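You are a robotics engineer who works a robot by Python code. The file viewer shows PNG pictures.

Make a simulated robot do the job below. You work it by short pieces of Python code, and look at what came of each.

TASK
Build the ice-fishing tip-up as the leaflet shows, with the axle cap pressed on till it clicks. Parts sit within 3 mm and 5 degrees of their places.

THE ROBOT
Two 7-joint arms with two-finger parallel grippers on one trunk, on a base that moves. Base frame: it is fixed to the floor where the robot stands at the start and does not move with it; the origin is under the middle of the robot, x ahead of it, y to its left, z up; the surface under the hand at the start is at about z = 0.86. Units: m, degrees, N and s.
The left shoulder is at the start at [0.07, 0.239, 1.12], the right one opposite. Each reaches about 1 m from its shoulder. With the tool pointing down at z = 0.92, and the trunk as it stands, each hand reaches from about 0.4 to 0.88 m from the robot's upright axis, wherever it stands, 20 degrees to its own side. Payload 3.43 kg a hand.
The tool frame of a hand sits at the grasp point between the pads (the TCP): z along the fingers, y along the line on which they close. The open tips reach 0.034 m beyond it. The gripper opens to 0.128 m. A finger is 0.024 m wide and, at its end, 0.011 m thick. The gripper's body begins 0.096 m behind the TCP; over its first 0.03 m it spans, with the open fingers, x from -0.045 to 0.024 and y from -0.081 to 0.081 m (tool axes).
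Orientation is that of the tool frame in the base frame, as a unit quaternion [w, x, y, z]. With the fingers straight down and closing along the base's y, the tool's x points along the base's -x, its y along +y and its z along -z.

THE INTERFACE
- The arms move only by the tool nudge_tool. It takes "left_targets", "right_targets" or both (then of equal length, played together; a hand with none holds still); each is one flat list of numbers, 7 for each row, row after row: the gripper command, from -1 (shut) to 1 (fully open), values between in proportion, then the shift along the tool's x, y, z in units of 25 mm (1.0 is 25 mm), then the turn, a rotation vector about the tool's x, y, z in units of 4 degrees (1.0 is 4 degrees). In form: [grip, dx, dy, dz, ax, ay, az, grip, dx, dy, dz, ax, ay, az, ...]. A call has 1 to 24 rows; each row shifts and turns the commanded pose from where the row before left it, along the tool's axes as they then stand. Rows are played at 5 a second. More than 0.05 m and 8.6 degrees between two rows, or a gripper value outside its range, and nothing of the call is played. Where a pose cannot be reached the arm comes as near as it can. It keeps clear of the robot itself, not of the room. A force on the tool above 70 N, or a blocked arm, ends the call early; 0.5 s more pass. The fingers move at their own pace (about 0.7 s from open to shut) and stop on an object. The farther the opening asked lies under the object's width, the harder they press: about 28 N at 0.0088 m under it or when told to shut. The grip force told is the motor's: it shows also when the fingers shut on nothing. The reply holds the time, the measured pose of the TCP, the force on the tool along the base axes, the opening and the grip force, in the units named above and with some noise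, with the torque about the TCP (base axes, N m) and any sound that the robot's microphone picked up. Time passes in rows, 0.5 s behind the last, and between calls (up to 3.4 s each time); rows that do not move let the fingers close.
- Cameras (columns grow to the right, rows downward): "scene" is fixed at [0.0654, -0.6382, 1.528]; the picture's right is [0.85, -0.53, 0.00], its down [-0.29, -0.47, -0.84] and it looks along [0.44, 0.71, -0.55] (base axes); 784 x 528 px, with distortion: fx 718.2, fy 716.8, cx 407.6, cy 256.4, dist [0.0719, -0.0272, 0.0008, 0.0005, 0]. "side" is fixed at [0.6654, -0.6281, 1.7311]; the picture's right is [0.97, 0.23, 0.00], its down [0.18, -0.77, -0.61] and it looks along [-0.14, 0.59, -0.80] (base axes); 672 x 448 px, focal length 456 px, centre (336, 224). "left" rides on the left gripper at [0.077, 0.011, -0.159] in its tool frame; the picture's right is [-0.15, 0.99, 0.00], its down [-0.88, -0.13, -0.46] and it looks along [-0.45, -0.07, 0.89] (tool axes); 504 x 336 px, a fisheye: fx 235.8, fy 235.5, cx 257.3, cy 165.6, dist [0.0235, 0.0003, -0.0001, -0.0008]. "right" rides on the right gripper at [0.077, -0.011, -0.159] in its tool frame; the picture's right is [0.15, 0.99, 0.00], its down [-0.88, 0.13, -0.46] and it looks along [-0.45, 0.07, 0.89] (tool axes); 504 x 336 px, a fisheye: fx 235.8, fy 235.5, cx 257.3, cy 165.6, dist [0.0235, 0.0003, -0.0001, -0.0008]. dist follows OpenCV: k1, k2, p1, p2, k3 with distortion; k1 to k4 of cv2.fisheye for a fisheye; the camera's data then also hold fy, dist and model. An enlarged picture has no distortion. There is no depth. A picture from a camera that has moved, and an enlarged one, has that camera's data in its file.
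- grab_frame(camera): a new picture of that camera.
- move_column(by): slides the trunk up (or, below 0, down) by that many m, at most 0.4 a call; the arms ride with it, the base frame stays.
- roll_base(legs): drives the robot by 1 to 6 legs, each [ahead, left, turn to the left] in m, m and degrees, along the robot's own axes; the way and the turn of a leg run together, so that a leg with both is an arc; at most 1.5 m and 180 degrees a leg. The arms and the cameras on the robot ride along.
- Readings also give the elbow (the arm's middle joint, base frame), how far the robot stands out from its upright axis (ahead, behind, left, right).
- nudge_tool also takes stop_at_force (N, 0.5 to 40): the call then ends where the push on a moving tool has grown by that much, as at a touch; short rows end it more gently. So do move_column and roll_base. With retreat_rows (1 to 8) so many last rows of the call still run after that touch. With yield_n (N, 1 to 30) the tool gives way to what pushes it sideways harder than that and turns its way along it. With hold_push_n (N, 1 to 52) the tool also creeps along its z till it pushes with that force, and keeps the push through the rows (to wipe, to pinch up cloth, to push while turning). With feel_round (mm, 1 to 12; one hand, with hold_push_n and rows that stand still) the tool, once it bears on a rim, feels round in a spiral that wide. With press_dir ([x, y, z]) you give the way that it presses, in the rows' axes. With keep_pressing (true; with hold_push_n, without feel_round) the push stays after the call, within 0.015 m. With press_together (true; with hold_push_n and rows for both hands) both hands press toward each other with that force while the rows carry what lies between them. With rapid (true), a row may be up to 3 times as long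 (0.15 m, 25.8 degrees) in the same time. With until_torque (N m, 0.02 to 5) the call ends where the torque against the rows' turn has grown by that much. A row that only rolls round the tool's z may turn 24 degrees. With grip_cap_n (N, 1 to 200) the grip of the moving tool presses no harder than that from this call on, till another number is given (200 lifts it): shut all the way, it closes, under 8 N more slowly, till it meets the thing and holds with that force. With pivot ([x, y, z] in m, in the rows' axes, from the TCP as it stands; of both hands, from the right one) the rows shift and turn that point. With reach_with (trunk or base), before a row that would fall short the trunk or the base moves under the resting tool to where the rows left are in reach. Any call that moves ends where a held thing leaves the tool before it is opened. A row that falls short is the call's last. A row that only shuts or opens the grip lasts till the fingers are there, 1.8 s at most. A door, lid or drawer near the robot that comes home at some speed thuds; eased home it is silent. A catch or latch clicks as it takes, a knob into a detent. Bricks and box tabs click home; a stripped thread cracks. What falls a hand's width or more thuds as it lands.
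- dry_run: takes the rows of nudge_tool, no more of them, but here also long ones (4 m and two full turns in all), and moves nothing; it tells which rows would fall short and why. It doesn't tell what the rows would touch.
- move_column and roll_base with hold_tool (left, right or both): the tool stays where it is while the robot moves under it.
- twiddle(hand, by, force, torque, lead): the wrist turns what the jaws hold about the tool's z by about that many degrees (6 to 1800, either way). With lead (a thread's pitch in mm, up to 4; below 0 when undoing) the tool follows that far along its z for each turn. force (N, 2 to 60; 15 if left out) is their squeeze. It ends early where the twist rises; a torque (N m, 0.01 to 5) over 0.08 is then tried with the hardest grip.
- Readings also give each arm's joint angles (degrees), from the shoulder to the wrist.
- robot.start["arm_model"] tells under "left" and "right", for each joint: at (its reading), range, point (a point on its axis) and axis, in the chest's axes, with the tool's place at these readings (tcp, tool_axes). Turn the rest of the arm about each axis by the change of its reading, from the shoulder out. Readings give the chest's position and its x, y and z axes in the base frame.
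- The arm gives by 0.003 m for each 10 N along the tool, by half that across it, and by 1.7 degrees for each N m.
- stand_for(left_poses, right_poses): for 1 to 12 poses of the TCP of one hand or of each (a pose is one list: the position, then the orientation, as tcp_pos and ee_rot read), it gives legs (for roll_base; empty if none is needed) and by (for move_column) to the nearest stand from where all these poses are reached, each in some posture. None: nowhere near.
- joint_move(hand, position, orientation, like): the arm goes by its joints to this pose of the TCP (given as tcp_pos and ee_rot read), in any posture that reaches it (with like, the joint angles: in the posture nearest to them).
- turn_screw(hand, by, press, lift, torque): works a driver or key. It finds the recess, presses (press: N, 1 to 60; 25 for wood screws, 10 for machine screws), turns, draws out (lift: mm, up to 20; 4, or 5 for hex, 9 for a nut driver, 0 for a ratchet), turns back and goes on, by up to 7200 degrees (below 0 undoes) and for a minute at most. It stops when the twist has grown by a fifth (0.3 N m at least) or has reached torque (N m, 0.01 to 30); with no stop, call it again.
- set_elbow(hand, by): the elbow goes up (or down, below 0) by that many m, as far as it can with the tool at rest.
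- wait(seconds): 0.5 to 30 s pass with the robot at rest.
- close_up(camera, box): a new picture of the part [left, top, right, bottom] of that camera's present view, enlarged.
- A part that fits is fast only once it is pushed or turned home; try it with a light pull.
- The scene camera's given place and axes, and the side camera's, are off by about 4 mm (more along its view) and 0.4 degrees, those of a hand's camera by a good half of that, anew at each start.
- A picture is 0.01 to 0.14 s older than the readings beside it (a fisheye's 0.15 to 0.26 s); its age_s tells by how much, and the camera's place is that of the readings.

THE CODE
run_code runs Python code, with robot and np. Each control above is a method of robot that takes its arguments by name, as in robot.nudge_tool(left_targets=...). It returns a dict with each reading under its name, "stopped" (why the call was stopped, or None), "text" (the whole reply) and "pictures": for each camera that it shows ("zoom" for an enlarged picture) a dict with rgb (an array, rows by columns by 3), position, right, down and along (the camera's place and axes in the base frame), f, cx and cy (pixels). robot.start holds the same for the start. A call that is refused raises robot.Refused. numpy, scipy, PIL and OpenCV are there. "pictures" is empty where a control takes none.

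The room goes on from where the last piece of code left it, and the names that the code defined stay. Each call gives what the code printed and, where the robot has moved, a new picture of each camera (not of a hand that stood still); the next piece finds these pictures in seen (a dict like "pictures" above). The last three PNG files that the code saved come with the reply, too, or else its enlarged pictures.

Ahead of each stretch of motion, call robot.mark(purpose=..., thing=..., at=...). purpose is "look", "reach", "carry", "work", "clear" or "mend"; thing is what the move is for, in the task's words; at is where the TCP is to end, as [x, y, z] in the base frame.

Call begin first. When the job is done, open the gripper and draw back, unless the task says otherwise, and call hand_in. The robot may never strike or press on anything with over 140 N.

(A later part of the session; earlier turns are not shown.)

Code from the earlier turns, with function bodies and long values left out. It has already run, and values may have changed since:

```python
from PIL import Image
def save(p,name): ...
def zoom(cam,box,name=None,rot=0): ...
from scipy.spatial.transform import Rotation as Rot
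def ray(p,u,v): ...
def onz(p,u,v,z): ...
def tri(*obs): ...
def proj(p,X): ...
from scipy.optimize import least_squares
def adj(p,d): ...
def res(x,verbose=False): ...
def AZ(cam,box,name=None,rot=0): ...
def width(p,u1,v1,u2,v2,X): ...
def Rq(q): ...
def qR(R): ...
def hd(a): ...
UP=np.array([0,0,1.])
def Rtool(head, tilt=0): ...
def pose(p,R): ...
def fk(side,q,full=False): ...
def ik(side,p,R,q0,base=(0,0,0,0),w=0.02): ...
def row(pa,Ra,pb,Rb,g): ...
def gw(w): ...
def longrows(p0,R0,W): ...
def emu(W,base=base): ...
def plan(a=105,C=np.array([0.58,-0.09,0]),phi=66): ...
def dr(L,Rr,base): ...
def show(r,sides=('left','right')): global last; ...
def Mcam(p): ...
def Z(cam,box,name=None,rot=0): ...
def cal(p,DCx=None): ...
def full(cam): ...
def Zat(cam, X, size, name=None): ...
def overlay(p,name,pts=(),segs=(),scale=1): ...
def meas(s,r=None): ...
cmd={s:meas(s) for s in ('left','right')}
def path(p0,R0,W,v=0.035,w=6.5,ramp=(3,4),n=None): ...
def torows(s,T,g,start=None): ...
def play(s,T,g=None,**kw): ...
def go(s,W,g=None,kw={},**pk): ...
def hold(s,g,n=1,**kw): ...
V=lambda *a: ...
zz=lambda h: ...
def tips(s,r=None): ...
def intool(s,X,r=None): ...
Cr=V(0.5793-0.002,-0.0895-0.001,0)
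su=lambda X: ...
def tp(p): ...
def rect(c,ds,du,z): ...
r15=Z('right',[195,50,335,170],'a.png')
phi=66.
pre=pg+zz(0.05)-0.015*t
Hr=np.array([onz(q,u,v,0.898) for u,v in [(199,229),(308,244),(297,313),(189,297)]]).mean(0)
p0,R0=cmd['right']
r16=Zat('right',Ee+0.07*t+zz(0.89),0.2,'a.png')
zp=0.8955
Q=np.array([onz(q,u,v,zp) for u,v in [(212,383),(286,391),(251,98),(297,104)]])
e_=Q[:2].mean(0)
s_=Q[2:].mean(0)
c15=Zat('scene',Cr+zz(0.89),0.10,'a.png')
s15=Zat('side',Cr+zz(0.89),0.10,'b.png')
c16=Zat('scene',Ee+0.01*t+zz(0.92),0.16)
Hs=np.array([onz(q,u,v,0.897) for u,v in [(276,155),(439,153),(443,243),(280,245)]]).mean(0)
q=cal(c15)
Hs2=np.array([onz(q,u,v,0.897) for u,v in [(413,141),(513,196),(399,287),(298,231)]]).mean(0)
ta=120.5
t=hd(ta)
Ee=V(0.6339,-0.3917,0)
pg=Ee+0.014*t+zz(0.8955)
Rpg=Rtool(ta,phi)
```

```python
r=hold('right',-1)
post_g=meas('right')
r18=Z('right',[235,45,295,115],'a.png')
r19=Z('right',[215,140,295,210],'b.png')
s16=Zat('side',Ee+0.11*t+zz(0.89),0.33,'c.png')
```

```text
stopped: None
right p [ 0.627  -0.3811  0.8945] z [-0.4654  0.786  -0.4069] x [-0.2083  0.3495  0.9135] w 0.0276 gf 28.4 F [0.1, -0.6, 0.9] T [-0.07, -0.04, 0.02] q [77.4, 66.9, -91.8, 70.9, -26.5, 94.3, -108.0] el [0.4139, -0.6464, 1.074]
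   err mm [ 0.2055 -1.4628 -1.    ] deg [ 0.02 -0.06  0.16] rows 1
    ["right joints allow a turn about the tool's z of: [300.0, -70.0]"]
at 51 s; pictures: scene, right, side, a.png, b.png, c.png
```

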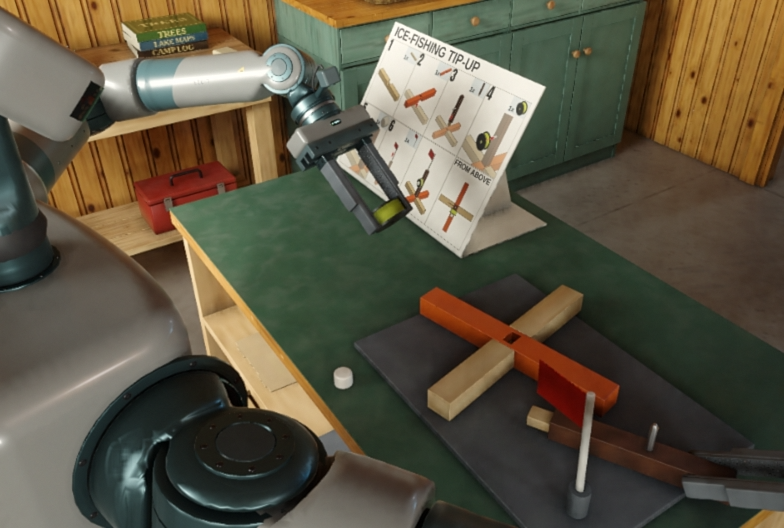

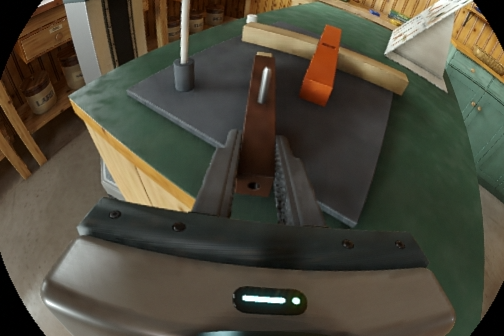

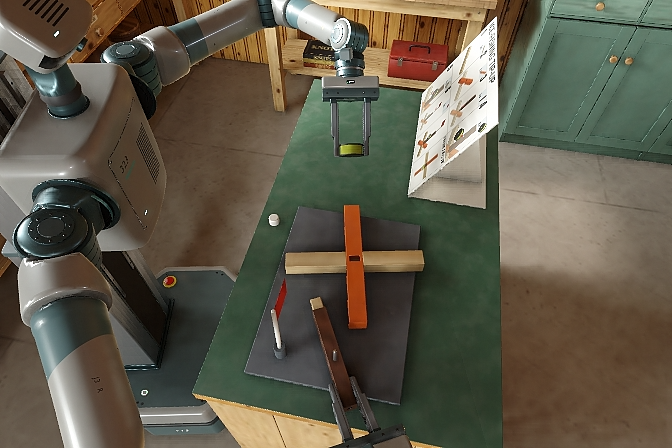

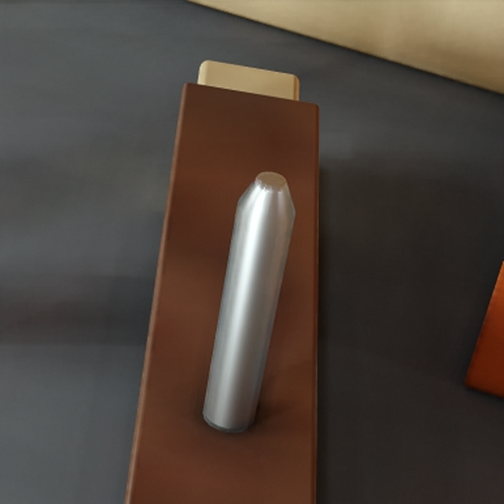

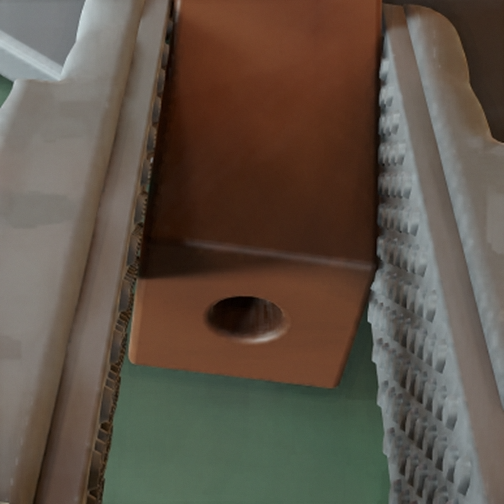

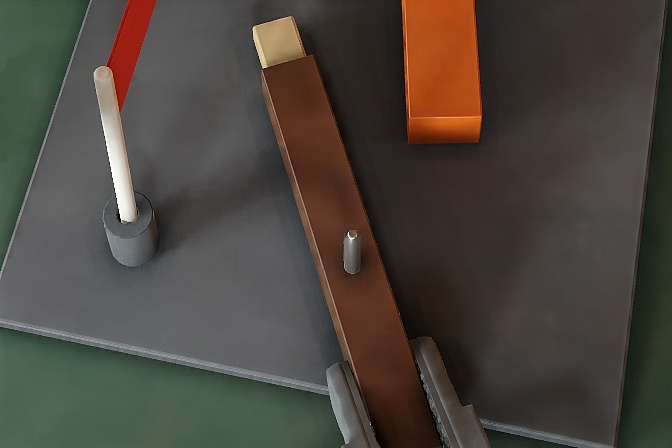

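```python
q=cal(r18);P_,R_=tp(r18)
Sh=np.array([onz(q,u,v,zp) for u,v in [(184,82),(319,104)]]);Tn=np.array([onz(q,u,v,zp-0.0075) for u,v in [(200,59),(299,74)]])
En=np.array([onz(cal(r19),u,v,zp) for u,v in [(143,233),(377,265)]])
print(Sh,Tn,En,np.linalg.norm(Sh[0]-Sh[1]),np.linalg.norm(Tn[0]-Tn[1]))
d=Sh.mean(0)-En.mean(0);print('len',np.linalg.norm(d),np.degrees(np.arctan2(d[1],d[0])),'tool y heading',np.degrees(np.arctan2(R_[1,1],R_[0,1]))+90,R_[:,1])
tt=d/np.linalg.norm(d)
Ec=En.mean(0)-zz(0.014)
print('axle base',(onz(q,228,420,zp)-Ec)@tt,'tip',(onz(q,271,179,zp+0.038)-Ec)@tt, (onz(q,271,179,zp+0.038)-Ec)@np.cross(tt,UP))
Rpost_t=R_.T@np.c_[UP,np.cross(-tt,UP),-tt]   # columns: axle direction, side, up along post
top_t=R_.T@(Ec-P_);tip_t=top_t-0.227*Rpost_t[:,2];axle_t=top_t-0.090*Rpost_t[:,2]+0.052*Rpost_t[:,0]
print(Rpost_t,top_t,tip_t,axle_t)
a_=104.65;A=hd(a_);U=hd(a_-90)
Rup=np.c_[A,np.cross(UP,A),UP]@Rpost_t.T
Hr=V(0.5785,-0.0898,0.898)
cmd['right']=(V(0.627,-0.3812,0.8947),cmd['right'][1])
p0,R0=cmd['right'];k0=p0+R0@tip_t
Rmid=(Rot.from_matrix(R0)*Rot.from_rotvec(0.12*Rot.from_matrix(R0.T@Rup).as_rotvec())).as_matrix()
Tt=path(k0,R0,[(k0+zz(0.085),R0),(Hr+zz(0.07),Rup),(Hr+zz(0.014),Rup)],v=0.02,w=5.5,ramp=(3,4))
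T=[(k-R@tip_t,R) for k,R in Tt]
for (k,R),(p,_) in zip(Tt,T): print(k,p,p-0.236*R[:,2])
print(len(T),robot.dry_run(right_targets=sum(torows('right',T[::2]+[T[-1]],-1),[]))['text'])
```

```text
[[ 0.5211 -0.2267  0.8955]
 [ 0.5446 -0.2124  0.8955]] [[ 0.5086 -0.2006  0.888 ]
 [ 0.527  -0.1887  0.888 ]] [[ 0.6225 -0.3974  0.8955]
 [ 0.6462 -0.3836  0.8955]] 0.027562006494378677 0.021860752518604032
len 0.19883150291330226 120.7093057121808 tool y heading 120.62898063872537 [0.8604 0.5095 0.0017]
axle base 0.08878186244286933 tip 0.08990546904444072 6.0760783603741865e-05
[[ 0.9145  0.0009 -0.4047]
 [ 0.0017 -1.      0.0014]
 [-0.4048 -0.002  -0.9144]] [-0.0172 -0.0002 -0.0072] [ 0.0747 -0.0005  0.2004] [ 0.0668 -0.0002  0.0541]
[ 0.5183 -0.1975  0.8846] [ 0.627  -0.3812  0.898 ] [ 0.7364 -0.5669  0.994 ]
[ 0.5184 -0.1972  0.8942] [ 0.627  -0.3809  0.9085] [ 0.7362 -0.5663  1.0056]
[ 0.5193 -0.1956  0.9101] [ 0.6272 -0.3793  0.9292] [ 0.7349 -0.563   1.031 ]
[ 0.5216 -0.1915  0.9287] [ 0.6274 -0.3747  0.9605] [ 0.731  -0.5532  1.0749]
[ 0.5251 -0.1853  0.9433] [ 0.6271 -0.3663  0.994 ] [ 0.7243 -0.5357  1.1264]
[ 0.5286 -0.179   0.9521] [ 0.6262 -0.3562  1.0214] [ 0.7164 -0.5149  1.1711]
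[ 0.5321 -0.1728  0.9579] [ 0.6248 -0.3445  1.0454] [ 0.7074 -0.491   1.2109]
[ 0.5356 -0.1665  0.9619] [ 0.6228 -0.3313  1.0667] [ 0.6975 -0.4642  1.2469]
[ 0.5391 -0.1602  0.9645] [ 0.6203 -0.3165  1.0859] [ 0.6868 -0.4345  1.2791]
[ 0.5426 -0.154   0.9662] [ 0.6173 -0.3003  1.1031] [ 0.6755 -0.4023  1.3078]
[ 0.5461 -0.1477  0.967 ] [ 0.6139 -0.2828  1.1183] [ 0.6635 -0.3678  1.3328]
[ 0.5496 -0.1414  0.9672] [ 0.6102 -0.264   1.1316] [ 0.6512 -0.3311  1.3542]
[ 0.5531 -0.1352  0.9669] [ 0.6063 -0.2441  1.1432] [ 0.6385 -0.2926  1.3719]
[ 0.5566 -0.1289  0.9662] [ 0.6021 -0.2231  1.1527] [ 0.6257 -0.2525  1.3857]
[ 0.5601 -0.1226  0.9648] [ 0.5978 -0.2012  1.1601] [ 0.6129 -0.2111  1.3954]
[ 0.5636 -0.1164  0.9626] [ 0.5934 -0.1786  1.1651] [ 0.6002 -0.1687  1.4008]
[ 0.5671 -0.1101  0.9594] [ 0.589  -0.1553  1.1673] [ 0.5877 -0.1256  1.4014]
[ 0.5706 -0.1038  0.9544] [ 0.5846 -0.1316  1.166 ] [ 0.5757 -0.0821  1.3966]
[ 0.5741 -0.0976  0.9464] [ 0.5804 -0.1075  1.1599] [ 0.5642 -0.0386  1.3851]
[ 0.5771 -0.0923  0.9334] [ 0.5769 -0.0869  1.1472] [ 0.5549 -0.002   1.3663]
[ 0.5783 -0.0902  0.9216] [ 0.5757 -0.079   1.1352] [0.5515 0.012  1.3516]
[ 0.5785 -0.0898  0.9144] [ 0.5754 -0.0774  1.1279] [0.5508 0.0148 1.3437]
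[ 0.5785 -0.0898  0.912 ] [ 0.5754 -0.0773  1.1255] [0.5508 0.015  1.3413]
23 every row is in reach
at 51 s; pictures: scene, side
```

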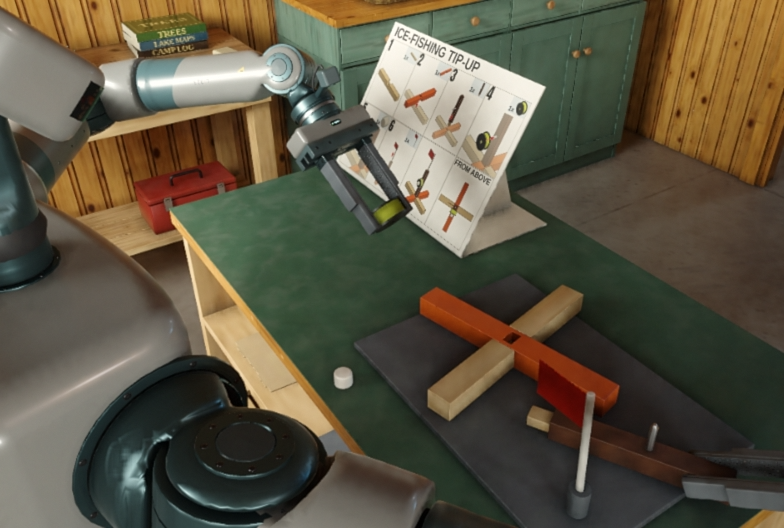

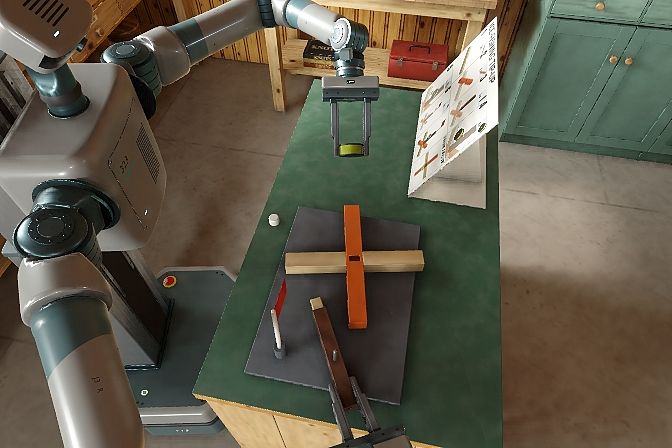

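```python
Tt=path(k0,R0,[(k0+zz(0.085),R0),(Hr+zz(0.075),Rup),(Hr+zz(0.025),Rup)],v=0.02,w=5.5,ramp=(3,6),n=24)
T=[(k-R@tip_t,R) for k,R in Tt]
rows=np.array(torows('right',T,-1));print(np.linalg.norm(rows[:,1:4],axis=1).max()*25,np.linalg.norm(rows[:,4:],axis=1).max()*4)
robot.mark(purpose='carry',thing='post',at=list(Hr-zz(0.027)-Rup@tip_t))
r=play('right',T)
r20=Z('right',[235,30,295,110],'a.png')
l18=Zat('left',Hr+zz(0.012),0.08,'b.png')
c17=Zat('scene',Hr+zz(0.02),0.14,'c.png')
```

```text
34.6074619210267 5.25662635357955
stopped: None
right p [ 0.5744 -0.0751  1.1379] z [ 0.106  -0.391  -0.9143] x [-0.23    0.8849 -0.4051] w 0.0276 gf 27.8 F [0.0, 0.4, -1.5] T [0.01, -0.01, -0.02] q [131.7, 14.0, -113.6, 91.4, -59.8, 101.8, -24.7] el [0.4618, -0.3114, 1.3903]
   err mm [-0.9992  2.23    1.4066] deg [ 0.01 -0.14 -0.08] rows 24
    ["right joints allow a turn about the tool's z of: [210.0, -150.0]"]
at 56 s; pictures: scene, right, side, a.png, b.png, c.png
```

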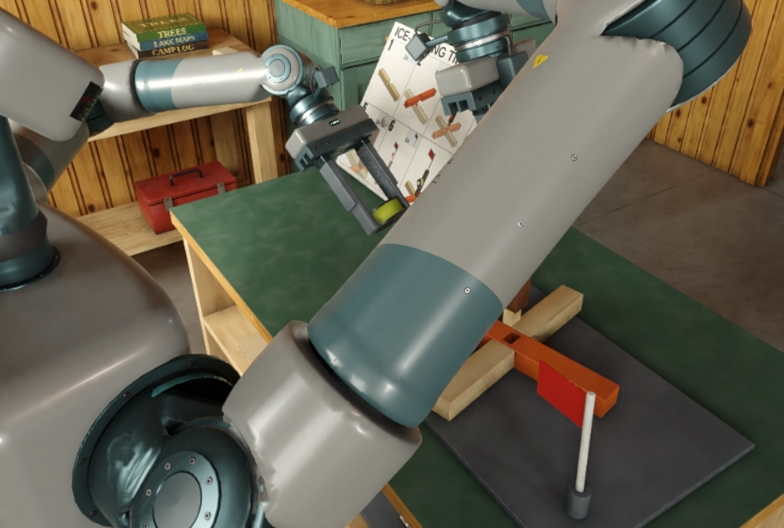

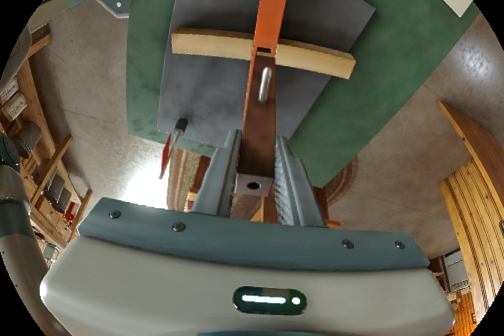

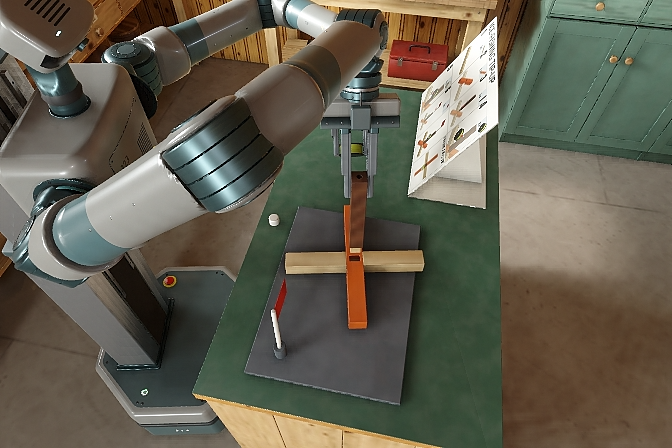

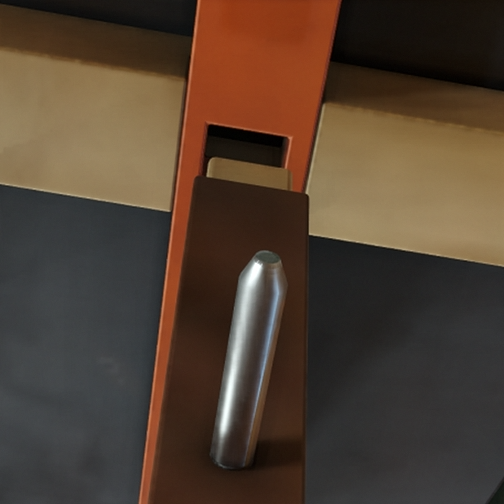

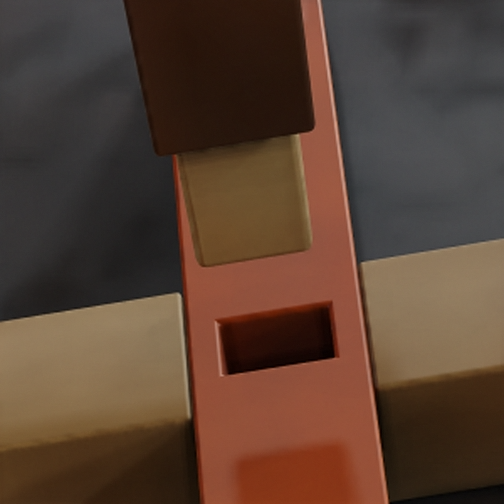

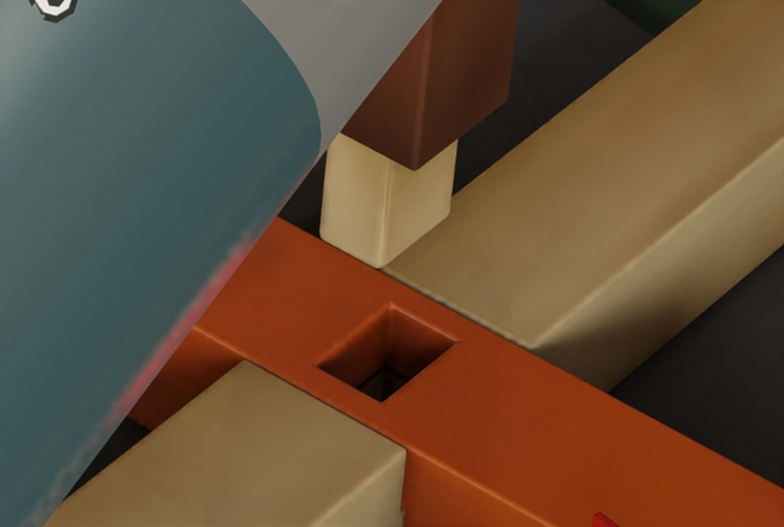

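```python
def shiftcal(p,pairs):
    q=cal(p);d=np.mean([np.array(uv)-proj(q,X)[0] for X,uv in pairs],0);q=dict(q);q['cx']=q['cx']+d[0];q['cy']=q['cy']+d[1]
    print('  shift px',d.round(1),'resid',[ (np.array(uv)-proj(q,X)[0]).round(1).tolist() for X,uv in pairs]);return q
hc=lambda i,j:Hr+i*0.008*A+j*0.012*U
qr=shiftcal(r20,[(hc(1,-1),(205,122)),(hc(1,1),(292,135))])
ql=shiftcal(l18,[(hc(-1,1),(213,320)),(hc(-1,-1),(335,299)),(hc(1,-1),(341,358)),(hc(1,1),(220,378))])
qc=shiftcal(c17,[(hc(1,1),(391,302)),(hc(-1,1),(462,342)),(hc(-1,-1),(381,405)),(hc(1,-1),(311,365))])
obs=[(qr,1,-1,207,157),(qr,1,1,291,169),(ql,1,1,199,267),(ql,1,-1,313,250),(qc,1,-1,320,237),(qc,-1,-1,381,270),(qc,-1,1,450,212)]
def f(x):
    A2=hd(a_+x[3]);U2=hd(a_-90+x[3])
    return np.concatenate([proj(q,Hr+(x[0]*A+x[1]*U+x[2]*UP)/1000+i*x[4]/2000*A2+j*x[5]/2000*U2)[0]-[u,v] for q,i,j,u,v in obs])
s=least_squares(f,[0,0,25,0,14,22]);print(s.x,s.fun.round(1))
s17=Zat('side',Hr+zz(0.02),0.10,'a.png')
s18=Zat('side',Hr+zz(0.12),0.3,'b.png')
```

```text
shift px [4.  3.7] resid [[0.2, 0.9], [-0.2, -0.9]]
  shift px [ 8.7 13.8] resid [[-2.8, 0.0], [2.3, -1.9], [1.3, 0.5], [-0.8, 1.4]]
  shift px [-1.4  1.3] resid [[1.1, 0.1], [-0.4, 1.0], [-1.8, -0.7], [1.0, -0.4]]
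[ 3.8464  1.1876 26.5818  1.1799 13.3088 21.3267] [ 2.4  0.3  0.9  0.3  0.7  1.  -0.4 -2.4 -1.6  0.9 -0.4 -0.   0.2  0.5]
at 56 s; pictures: a.png, b.png
```

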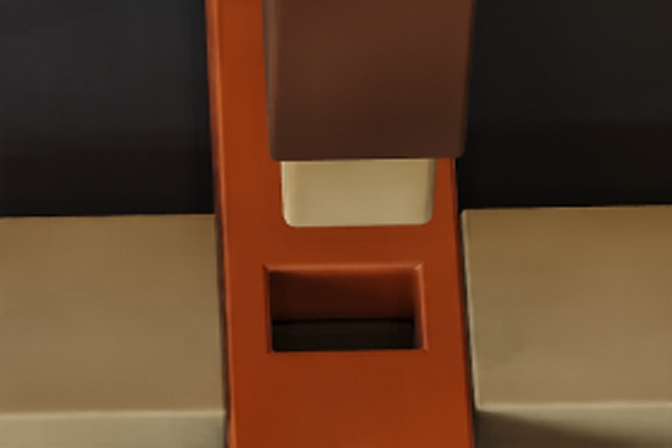

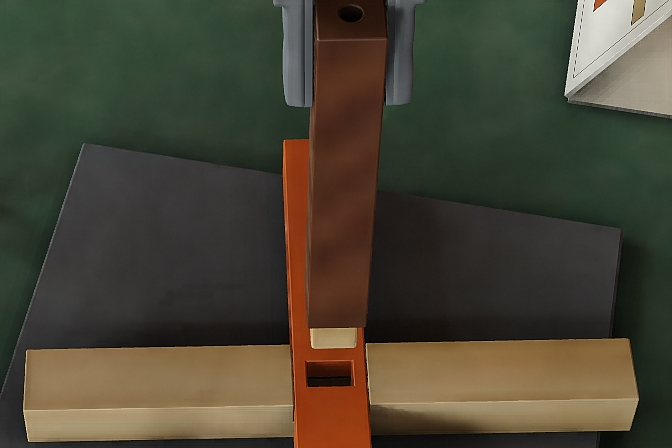

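```python
qs=shiftcal(s17,[(hc(1,-1),(262,264)),(hc(1,1),(425,262)),(hc(-1,1),(428,351)),(hc(-1,-1),(265,353))])
obs+=[(qs,-1,-1,284,227),(qs,-1,1,432,225)]
s=least_squares(f,[0,0,25,0,14,22]);print(s.x,s.fun.round(1))
def raytool(p,u,v):
    P,R=tp(p);o,d=ray(cal(p),u,v);return R.T@d
print(raytool(r18,184,82),raytool(r20,194,176));print(raytool(r18,319,104),raytool(r20,309,194));print(raytool(r18,271,179),raytool(r20,267,257))
P,R=tp(r20);print('kin tip',su(P+R@tip_t-Hr),(P+R@tip_t-Hr)[2],'post axis',R@Rpost_t[:,2],'axle dir',R@Rpost_t[:,0])
q=cal(s18);E=[onz(q,u,v,0.897) for u,v in [(26,350),(23,410),(630,338),(639,399)]];print(np.degrees(np.arctan2(*((E[2]+E[3]-E[0]-E[1])[1::-1]))))
print('top hole',su(onz(q,351,13,0.897+0.0266+0.227)-Hs))
```

```text
shift px [ 5.5 -1.5] resid [[-1.2, -0.2], [3.2, 0.6], [0.5, 0.3], [-2.4, -0.6]]
[ 3.7205  1.0149 26.6228  0.3995 13.475  21.4636] [ 1.8 -0.2  0.7  1.1  0.6  0.1  0.5 -2.3 -2.6  0.8 -1.2  0.8  1.2  1.7  2.2  0.1  0.1 -1.3]
[-0.0043 -0.0074  1.    ] [-0.0049 -0.007   0.9999]
[-0.0041  0.0761  0.9971] [-0.0041  0.0772  0.997 ]
[-0.0499  0.0542  0.9973] [-0.0499  0.0541  0.9973]
kin tip [2.4271 2.0701] 0.02496358550796185 post axis [-0.0031 -0.0015  1.    ] axle dir [-0.2528  0.9677  0.0007]
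14.709394925014989
top hole [ 3.7592 -0.0391]
at 56 s; pictures: none, as the robot has not moved
```

```python
p0,R0=cmd['right']
R1=Rot.from_rotvec(np.radians([-0.05,0.17,-0.1])).as_matrix()@R0
k1=p0+R0@tip_t-0.0037*A-0.0010*U
r=go('right',[(k1-zz(0.012)-R1@tip_t,R1),(k1-zz(0.0232)-R1@tip_t,R1)],v=0.006,ramp=(1,2))
r21=Z('right',[235,30,295,110],'a.png')
s19=Zat('side',Hr+zz(0.005),0.10,'b.png')
c18=Zat('scene',Hr+zz(0.005),0.10,'c.png')
```

```text
stopped: None
right p [ 0.5745 -0.082   1.1136] z [ 0.106  -0.391  -0.9143] x [-0.23    0.8849 -0.4051] w 0.0276 gf 27.8 F [0.0, 0.0, -1.4] T [0.02, -0.03, 0.01] q [130.8, 14.7, -115.0, 94.0, -60.7, 99.3, -23.4] el [0.4658, -0.3169, 1.386]
   err mm [-1.5228 -1.0285  0.3093] deg [ 0.06 -0.31  0.02] rows 6
    ["right joints allow a turn about the tool's z of: [210.0, -150.0]"]
at 58 s; pictures: scene, right, side, a.png, b.png, c.png
```

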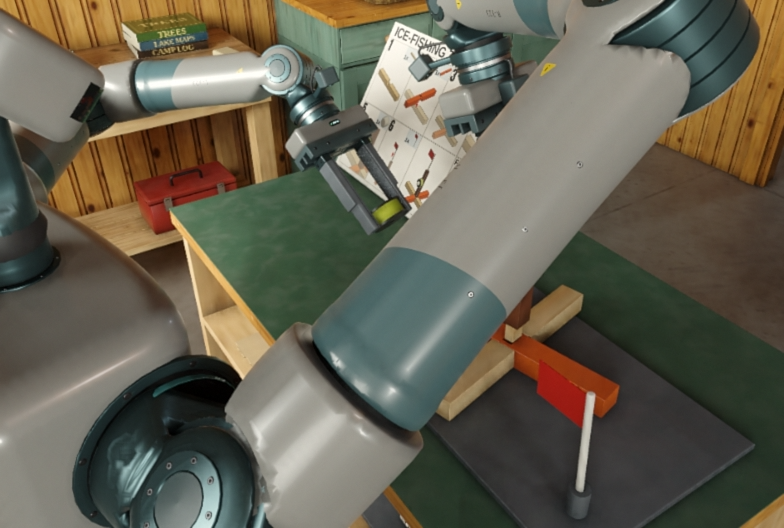

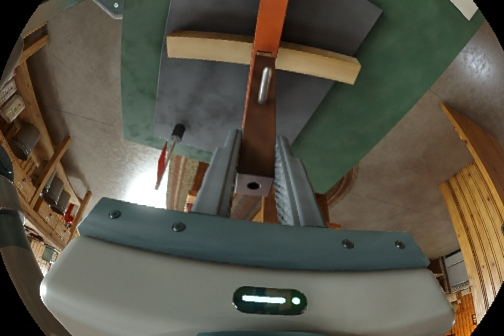

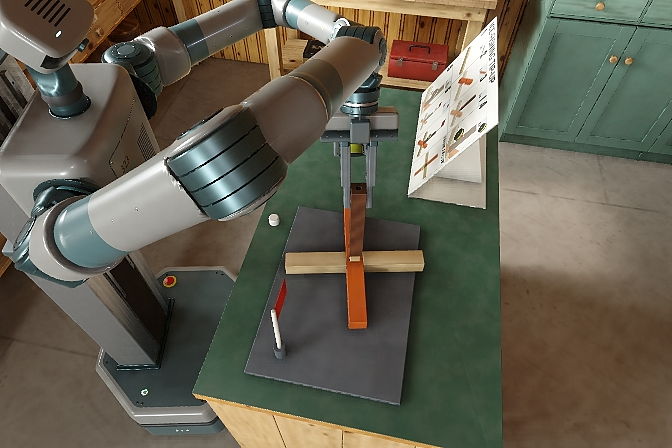

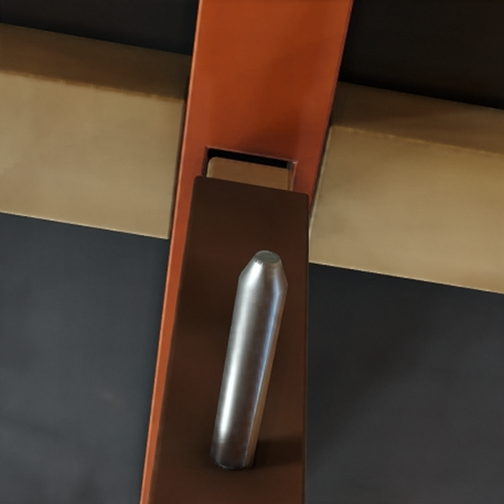

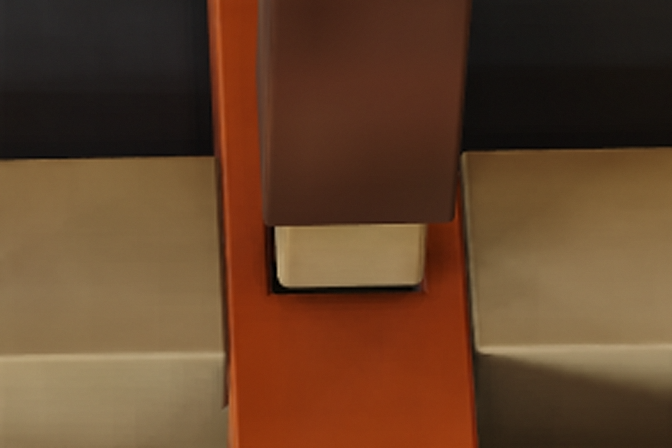

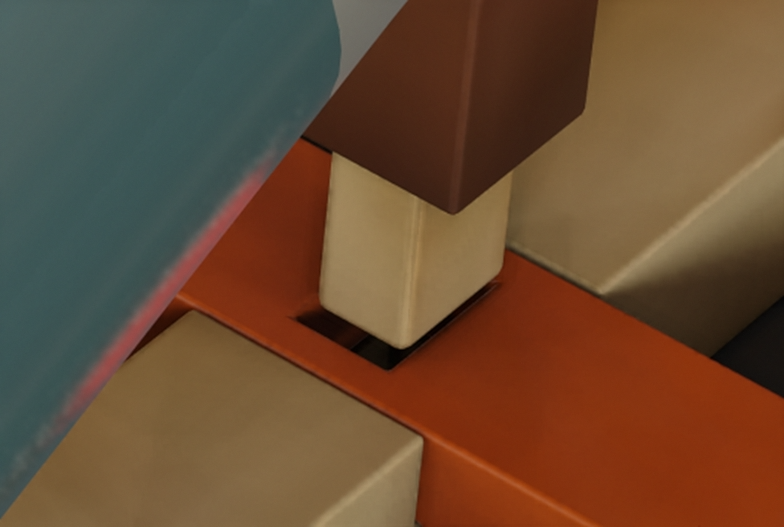

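```python
qr=shiftcal(r21,[(hc(1,-1),(204,146)),(hc(1,1),(298,160))])
qs=shiftcal(s19,[(hc(-1,1),(428,294)),(hc(-1,-1),(265,296))])
qc=shiftcal(c18,[(hc(-1,1),(503,282)),(hc(-1,-1),(388,372)),(hc(1,-1),(288,316))])
obs=[(qr,1,-1,207,157),(qr,1,1,291,169),(qs,-1,-1,278,287),(qs,-1,1,424,286),(qc,1,-1,319,305),(qc,-1,-1,403,352),(qc,-1,1,504,273)]
s=least_squares(f,[0,0,3,0,14,22]);print(s.x,s.fun.round(1))
```

```text
shift px [ 3.7 11.6] resid [[-0.8, 0.8], [0.8, -0.8]]
  shift px [ 4.5 -0.9] resid [[1.4, 0.5], [-1.4, -0.5]]
  shift px [-1.6 -0.3] resid [[-0.4, 1.1], [-1.8, -1.3], [2.1, 0.2]]
[-1.3649  0.6694  2.046   0.4408 13.5083 21.2887] [ 3.6  3.8  1.4  4.9  2.7  2.9 -1.1  0.4 -5.1  0.3 -0.6  1.3 -2.  -2. ]
at 58 s; pictures: none, as the robot has not moved
```

```python
p0,R0=cmd['right'];p1=p0+0.0011*A-0.0004*U
T=[(p1,R0),(p1-zz(0.001),R0)]+path(p1-zz(0.001),R0,[(p1-zz(0.031),R0)],v=0.003,ramp=(1,1))
r=play('right',T,stop_at_force=10)
s20=Zat('side',Hr+zz(0.005),0.10,'b.png')
c19=Zat('scene',Hr+zz(0.005),0.10,'c.png')
```

```text
stopped: None
right p [ 0.5754 -0.079   1.0828] z [ 0.1047 -0.3925 -0.9138] x [-0.2302  0.8843 -0.4062] w 0.0276 gf 28.4 F [-0.1, 0.0, -0.9] T [0.03, 0.02, -0.01] q [128.5, 14.7, -115.7, 96.1, -62.4, 97.0, -21.3] el [0.4743, -0.3139, 1.3684]
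   err mm [0.0424 1.0084 0.5093] deg [-0.03 -0.24  0.  ] rows 14
    ["right joints allow a turn about the tool's z of: [210.0, -150.0]"]
at 61 s; pictures: scene, right, side, b.png, c.png
```

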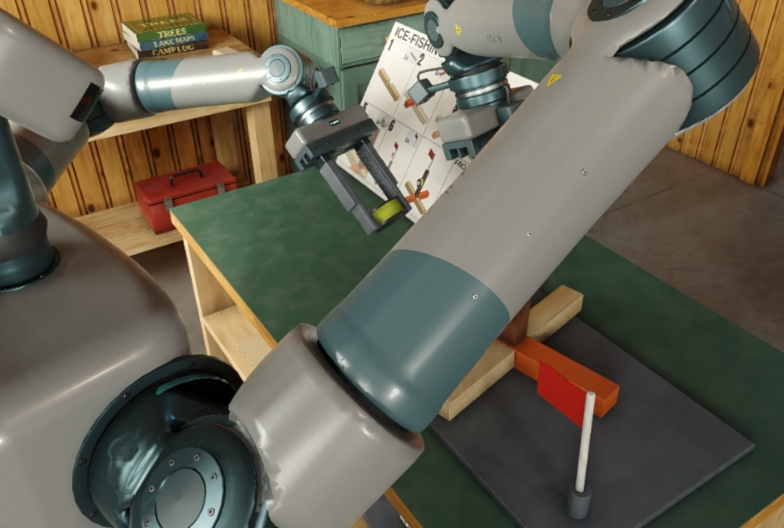

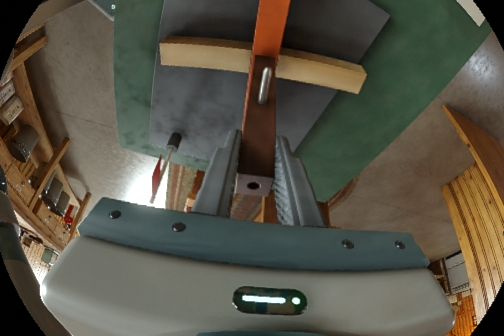

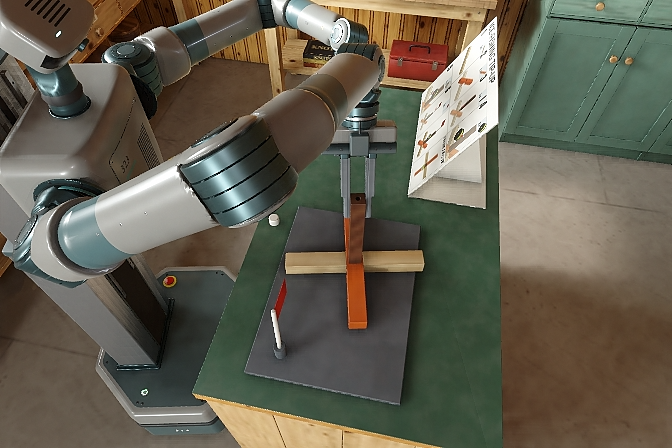

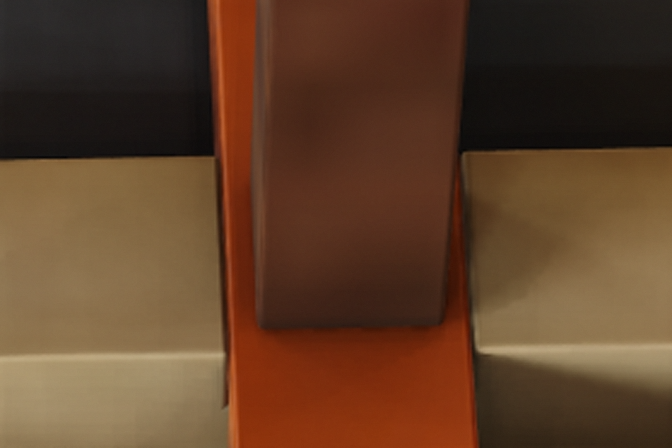

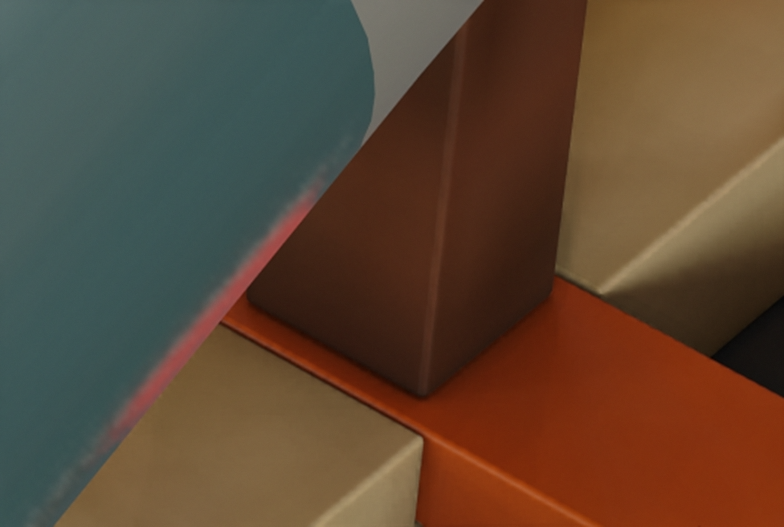

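```python
robot.mark(purpose='work',thing='post',at=list(meas('right')[0]-zz(0.001)))
dn=[float(x) for x in -Rpost_t[:,2]]
r=hold('right',-1,n=5,hold_push_n=16,press_dir=dn,keep_pressing=True)
print(r['text'])
r22=Z('right',[235,30,295,110],'a.png')
s21=Zat('side',Hr+zz(0.12),0.3,'b.png')
l19=Zat('left',Hr+zz(0.07),0.2,'c.png')
```

```text
stopped: None
right p [ 0.5753 -0.0786  1.0827] z [ 0.1063 -0.3935 -0.9131] x [-0.2298  0.8838 -0.4076] w 0.0276 gf 28.0 F [-0.3, 0.7, 14.5] T [-0.06, 0.18, -0.05] q [128.3, 14.6, -115.6, 95.8, -62.5, 97.1, -21.4] el [0.4798, -0.3122, 1.3689]
   err mm [-0.0576  1.4084  0.4093] deg [-0.1  -0.33  0.02] rows 5
    ["right joints allow a turn about the tool's z of: [210.0, -150.0]"]
t: 62.6
left_tcp_pos: [0.5143, 0.1529, 1.0102]
left_ee_rot: [0.259, 0.717, -0.552, 0.338]
left_ft_force: [0.7, -0.5, 0.2]
left_mean force: [-0.09, -0.15, -0.59]
left_torque: [0.02, -0.01, 0.0]
left_width: 0.056
left_grip_force: 28.1
left_joint angles: [85.9, 53.1, -77.5, 110.3, -59.6, 57.8, -39.5]
left_elbow: [0.1972, 0.5246, 1.1055]
right_tcp_pos: [0.5753, -0.0786, 1.0827]
right_ee_rot: [0.166, 0.598, 0.774, -0.126]
right_ft_force: [-0.3, 0.7, 14.5]
right_mean force: [-0.21, 1.05, 11.68]
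right_still pressing with: 16
right_torque: [-0.06, 0.18, -0.05]
right_width: 0.0276
right_grip_force: 28.0
right_joint angles: [128.3, 14.6, -115.6, 95.8, -62.5, 97.1, -21.4]
right_elbow: [0.4798, -0.3122, 1.3689]
right joints allow a turn about the tool's z of: [210.0, -150.0]
trunk travel left (down, up): [-0.601, 0.339]
robot x, y, heading: [-0.0006, -0.1119, 14.7]
stands out: [0.629, 0.299, 0.643, 0.393]
chest position: [0.0031, -0.1075, 1.1193]
chest axes: [[0.9663, 0.2574, -0.0029], [-0.2574, 0.9663, -0.0015], [0.0024, 0.0022, 1.0]]
at 63 s; pictures: scene, side, a.png, b.png, c.png
```

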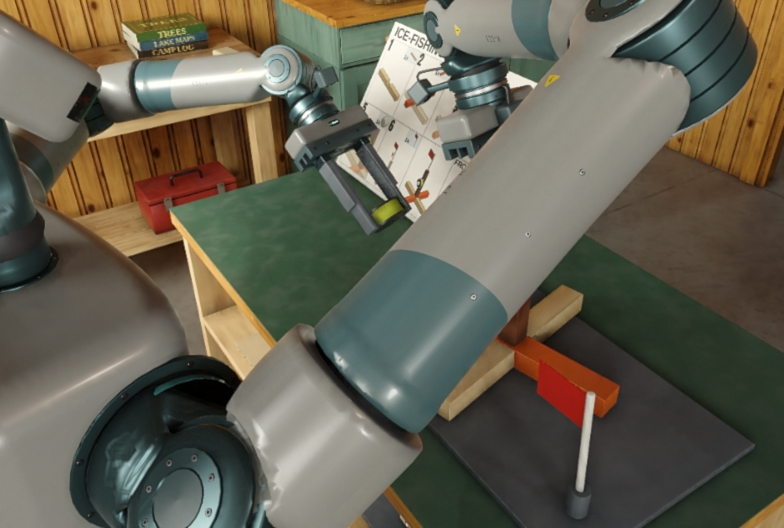

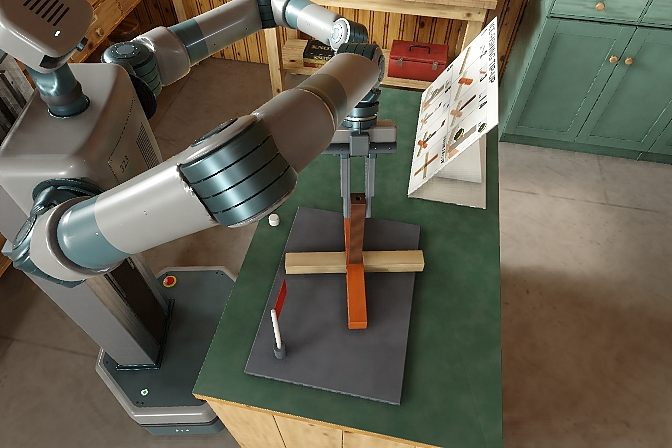

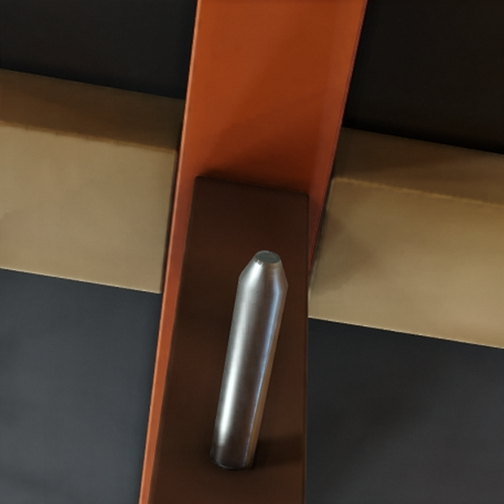

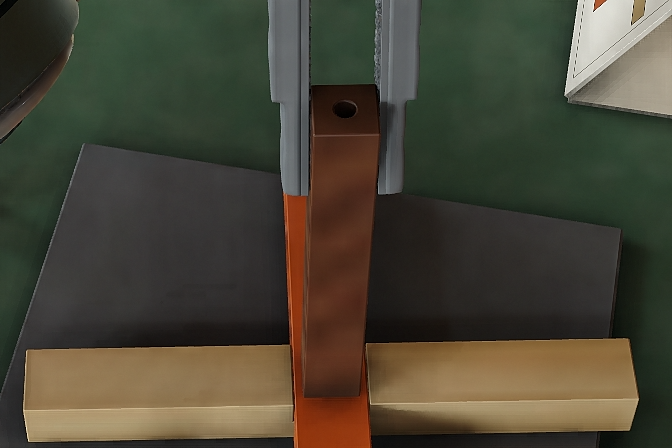

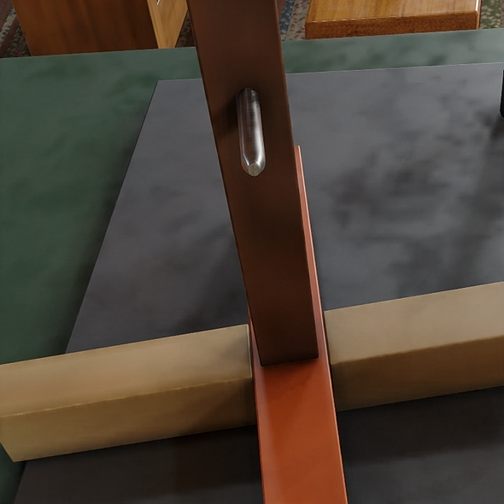

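```python
P,R=tp(r22);axr=P+R@axle_t;print('axle tip, right frame',axr,R@Rpost_t[:,0])
axl=onz(cal(l19),253,168,1.0078);print('left frame',axl, 'base',onz(cal(l19),248,97,1.0078),'foot',(onz(cal(l19),260,366,0.8978)+onz(cal(l19),319,358,0.8978))/2)
Rh=Rtool(a_+180,90)
sin_t=V(-0.0003,0.0003,0.0351)
ax0=V(axl[0],axl[1],1.0078)*0.5+axr*0.5
pre=ax0+0.015*A-Rh@sin_t
robot.mark(purpose='carry',thing='spool',at=list(ax0-0.037*A-Rh@sin_t))
T=path(*cmd['left'],[(pre+0.075*A,Rh),(pre,Rh)],v=0.02,w=5,ramp=(2,4))
print(len(T),robot.dry_run(left_targets=sum(torows('left',T+[(pre-0.055*A,Rh)],-1),[]))['text'])
r=play('left',T);show(r,('right',))
r23=Z('right',[205,0,335,130],'a.png')
s22=Zat('side',ax0+0.015*A,0.14,'b.png')
c20=Zat('scene',ax0+0.015*A,0.14,'c.png')
```

```text
axle tip, right frame [ 0.5666 -0.0414  1.0063] [-0.2515  0.968  -0.0028]
left frame [ 0.5638 -0.0392  1.0078] base [ 0.573  -0.0769  1.0078] foot [ 0.5736 -0.0757  0.8978]
13 every row is in reach
stopped: None
left p [0.5522 0.0096 1.0097] z [ 0.2462 -0.9692  0.0057] x [0.0012 0.0062 1.    ] w 0.056 gf 28.3 F [0.7, 0.1, -1.7] T [-0.02, -0.01, -0.01] q [58.3, 38.7, -63.0, 108.0, -42.2, 31.7, -66.2] el [0.2385, 0.4558, 0.9478]
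   err mm [-0.6267  1.3396  2.3449] deg [-0.36  0.07 -0.4 ] rows 13
    ["left joints allow a turn about the tool's z of: [130.0, -330.0]"]
stopped: None
right p [ 0.5755 -0.0786  1.0827] z [ 0.1035 -0.3939 -0.9133] x [-0.2304  0.8838 -0.4073] w 0.0276 gf 27.9 F [-1.0, 0.7, 15.7] T [-0.13, 0.15, -0.01] q [128.1, 14.6, -115.7, 95.8, -62.6, 97.1, -21.3] el [0.4768, -0.3134, 1.3724]
at 66 s; pictures: scene, left, side, a.png, b.png, c.png
```

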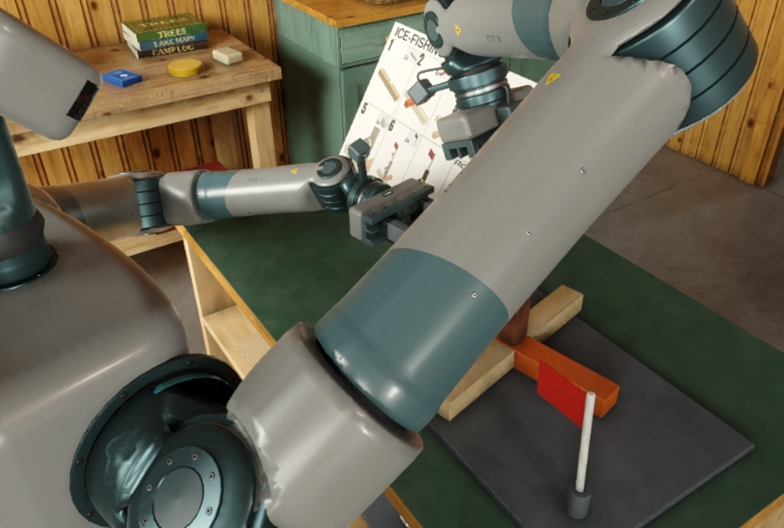

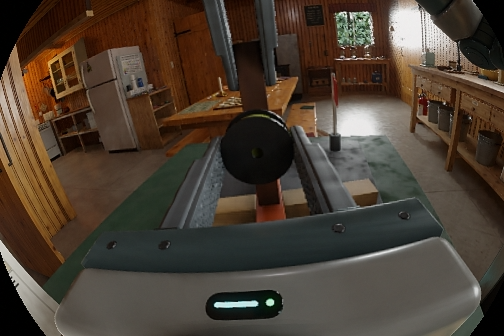

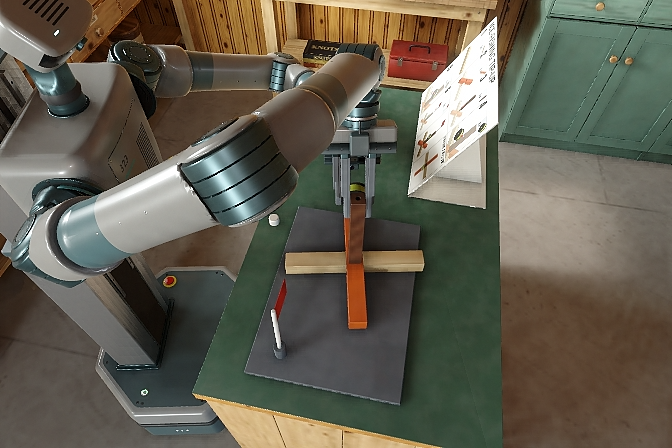

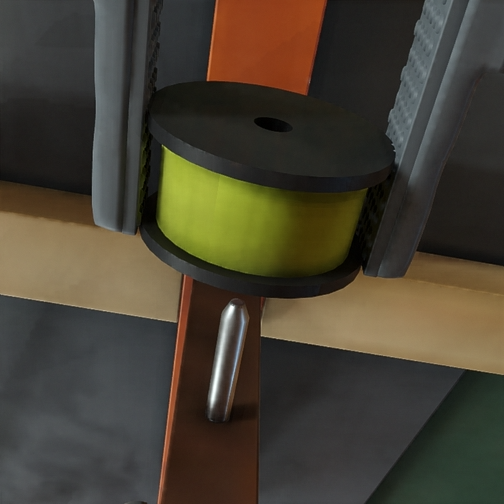

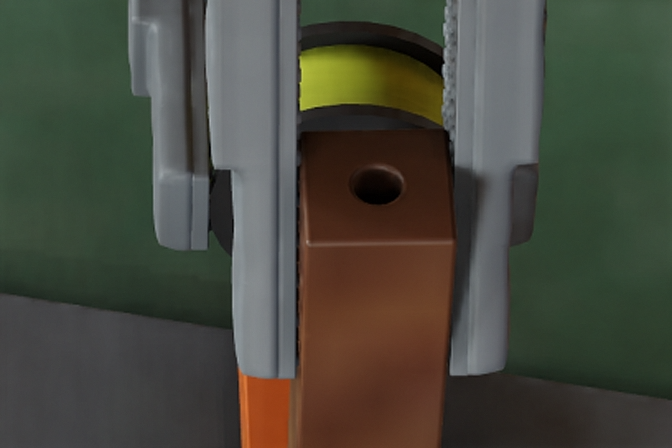

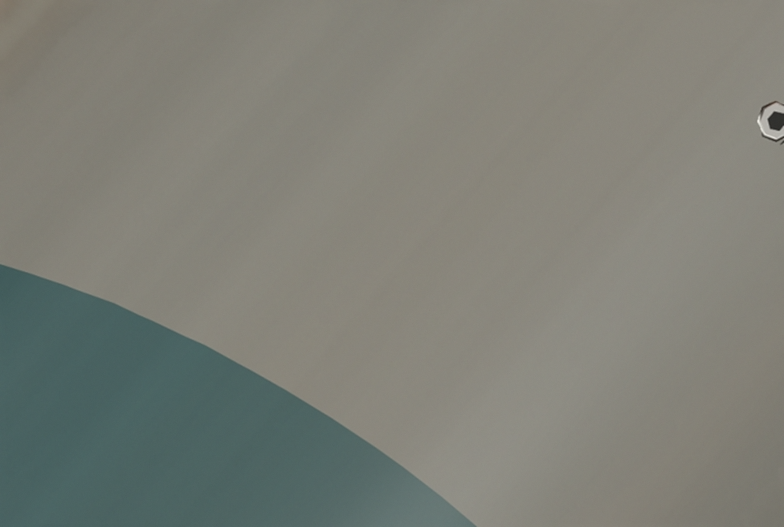

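```python
l20=Z('left',[215,30,295,110],'a.png')
l21=Z('left',[220,130,310,220],'b.png')
r24=Z('right',[235,15,310,110],'c.png')
for n,p in (('a.png',l20),('b.png',l21)):
    Image.fromarray(np.clip((p['rgb']/255.)**0.65*255,0,255).astype('uint8')).save(n)
```

```text
at 66 s; pictures: c.png, a.png, b.png
```

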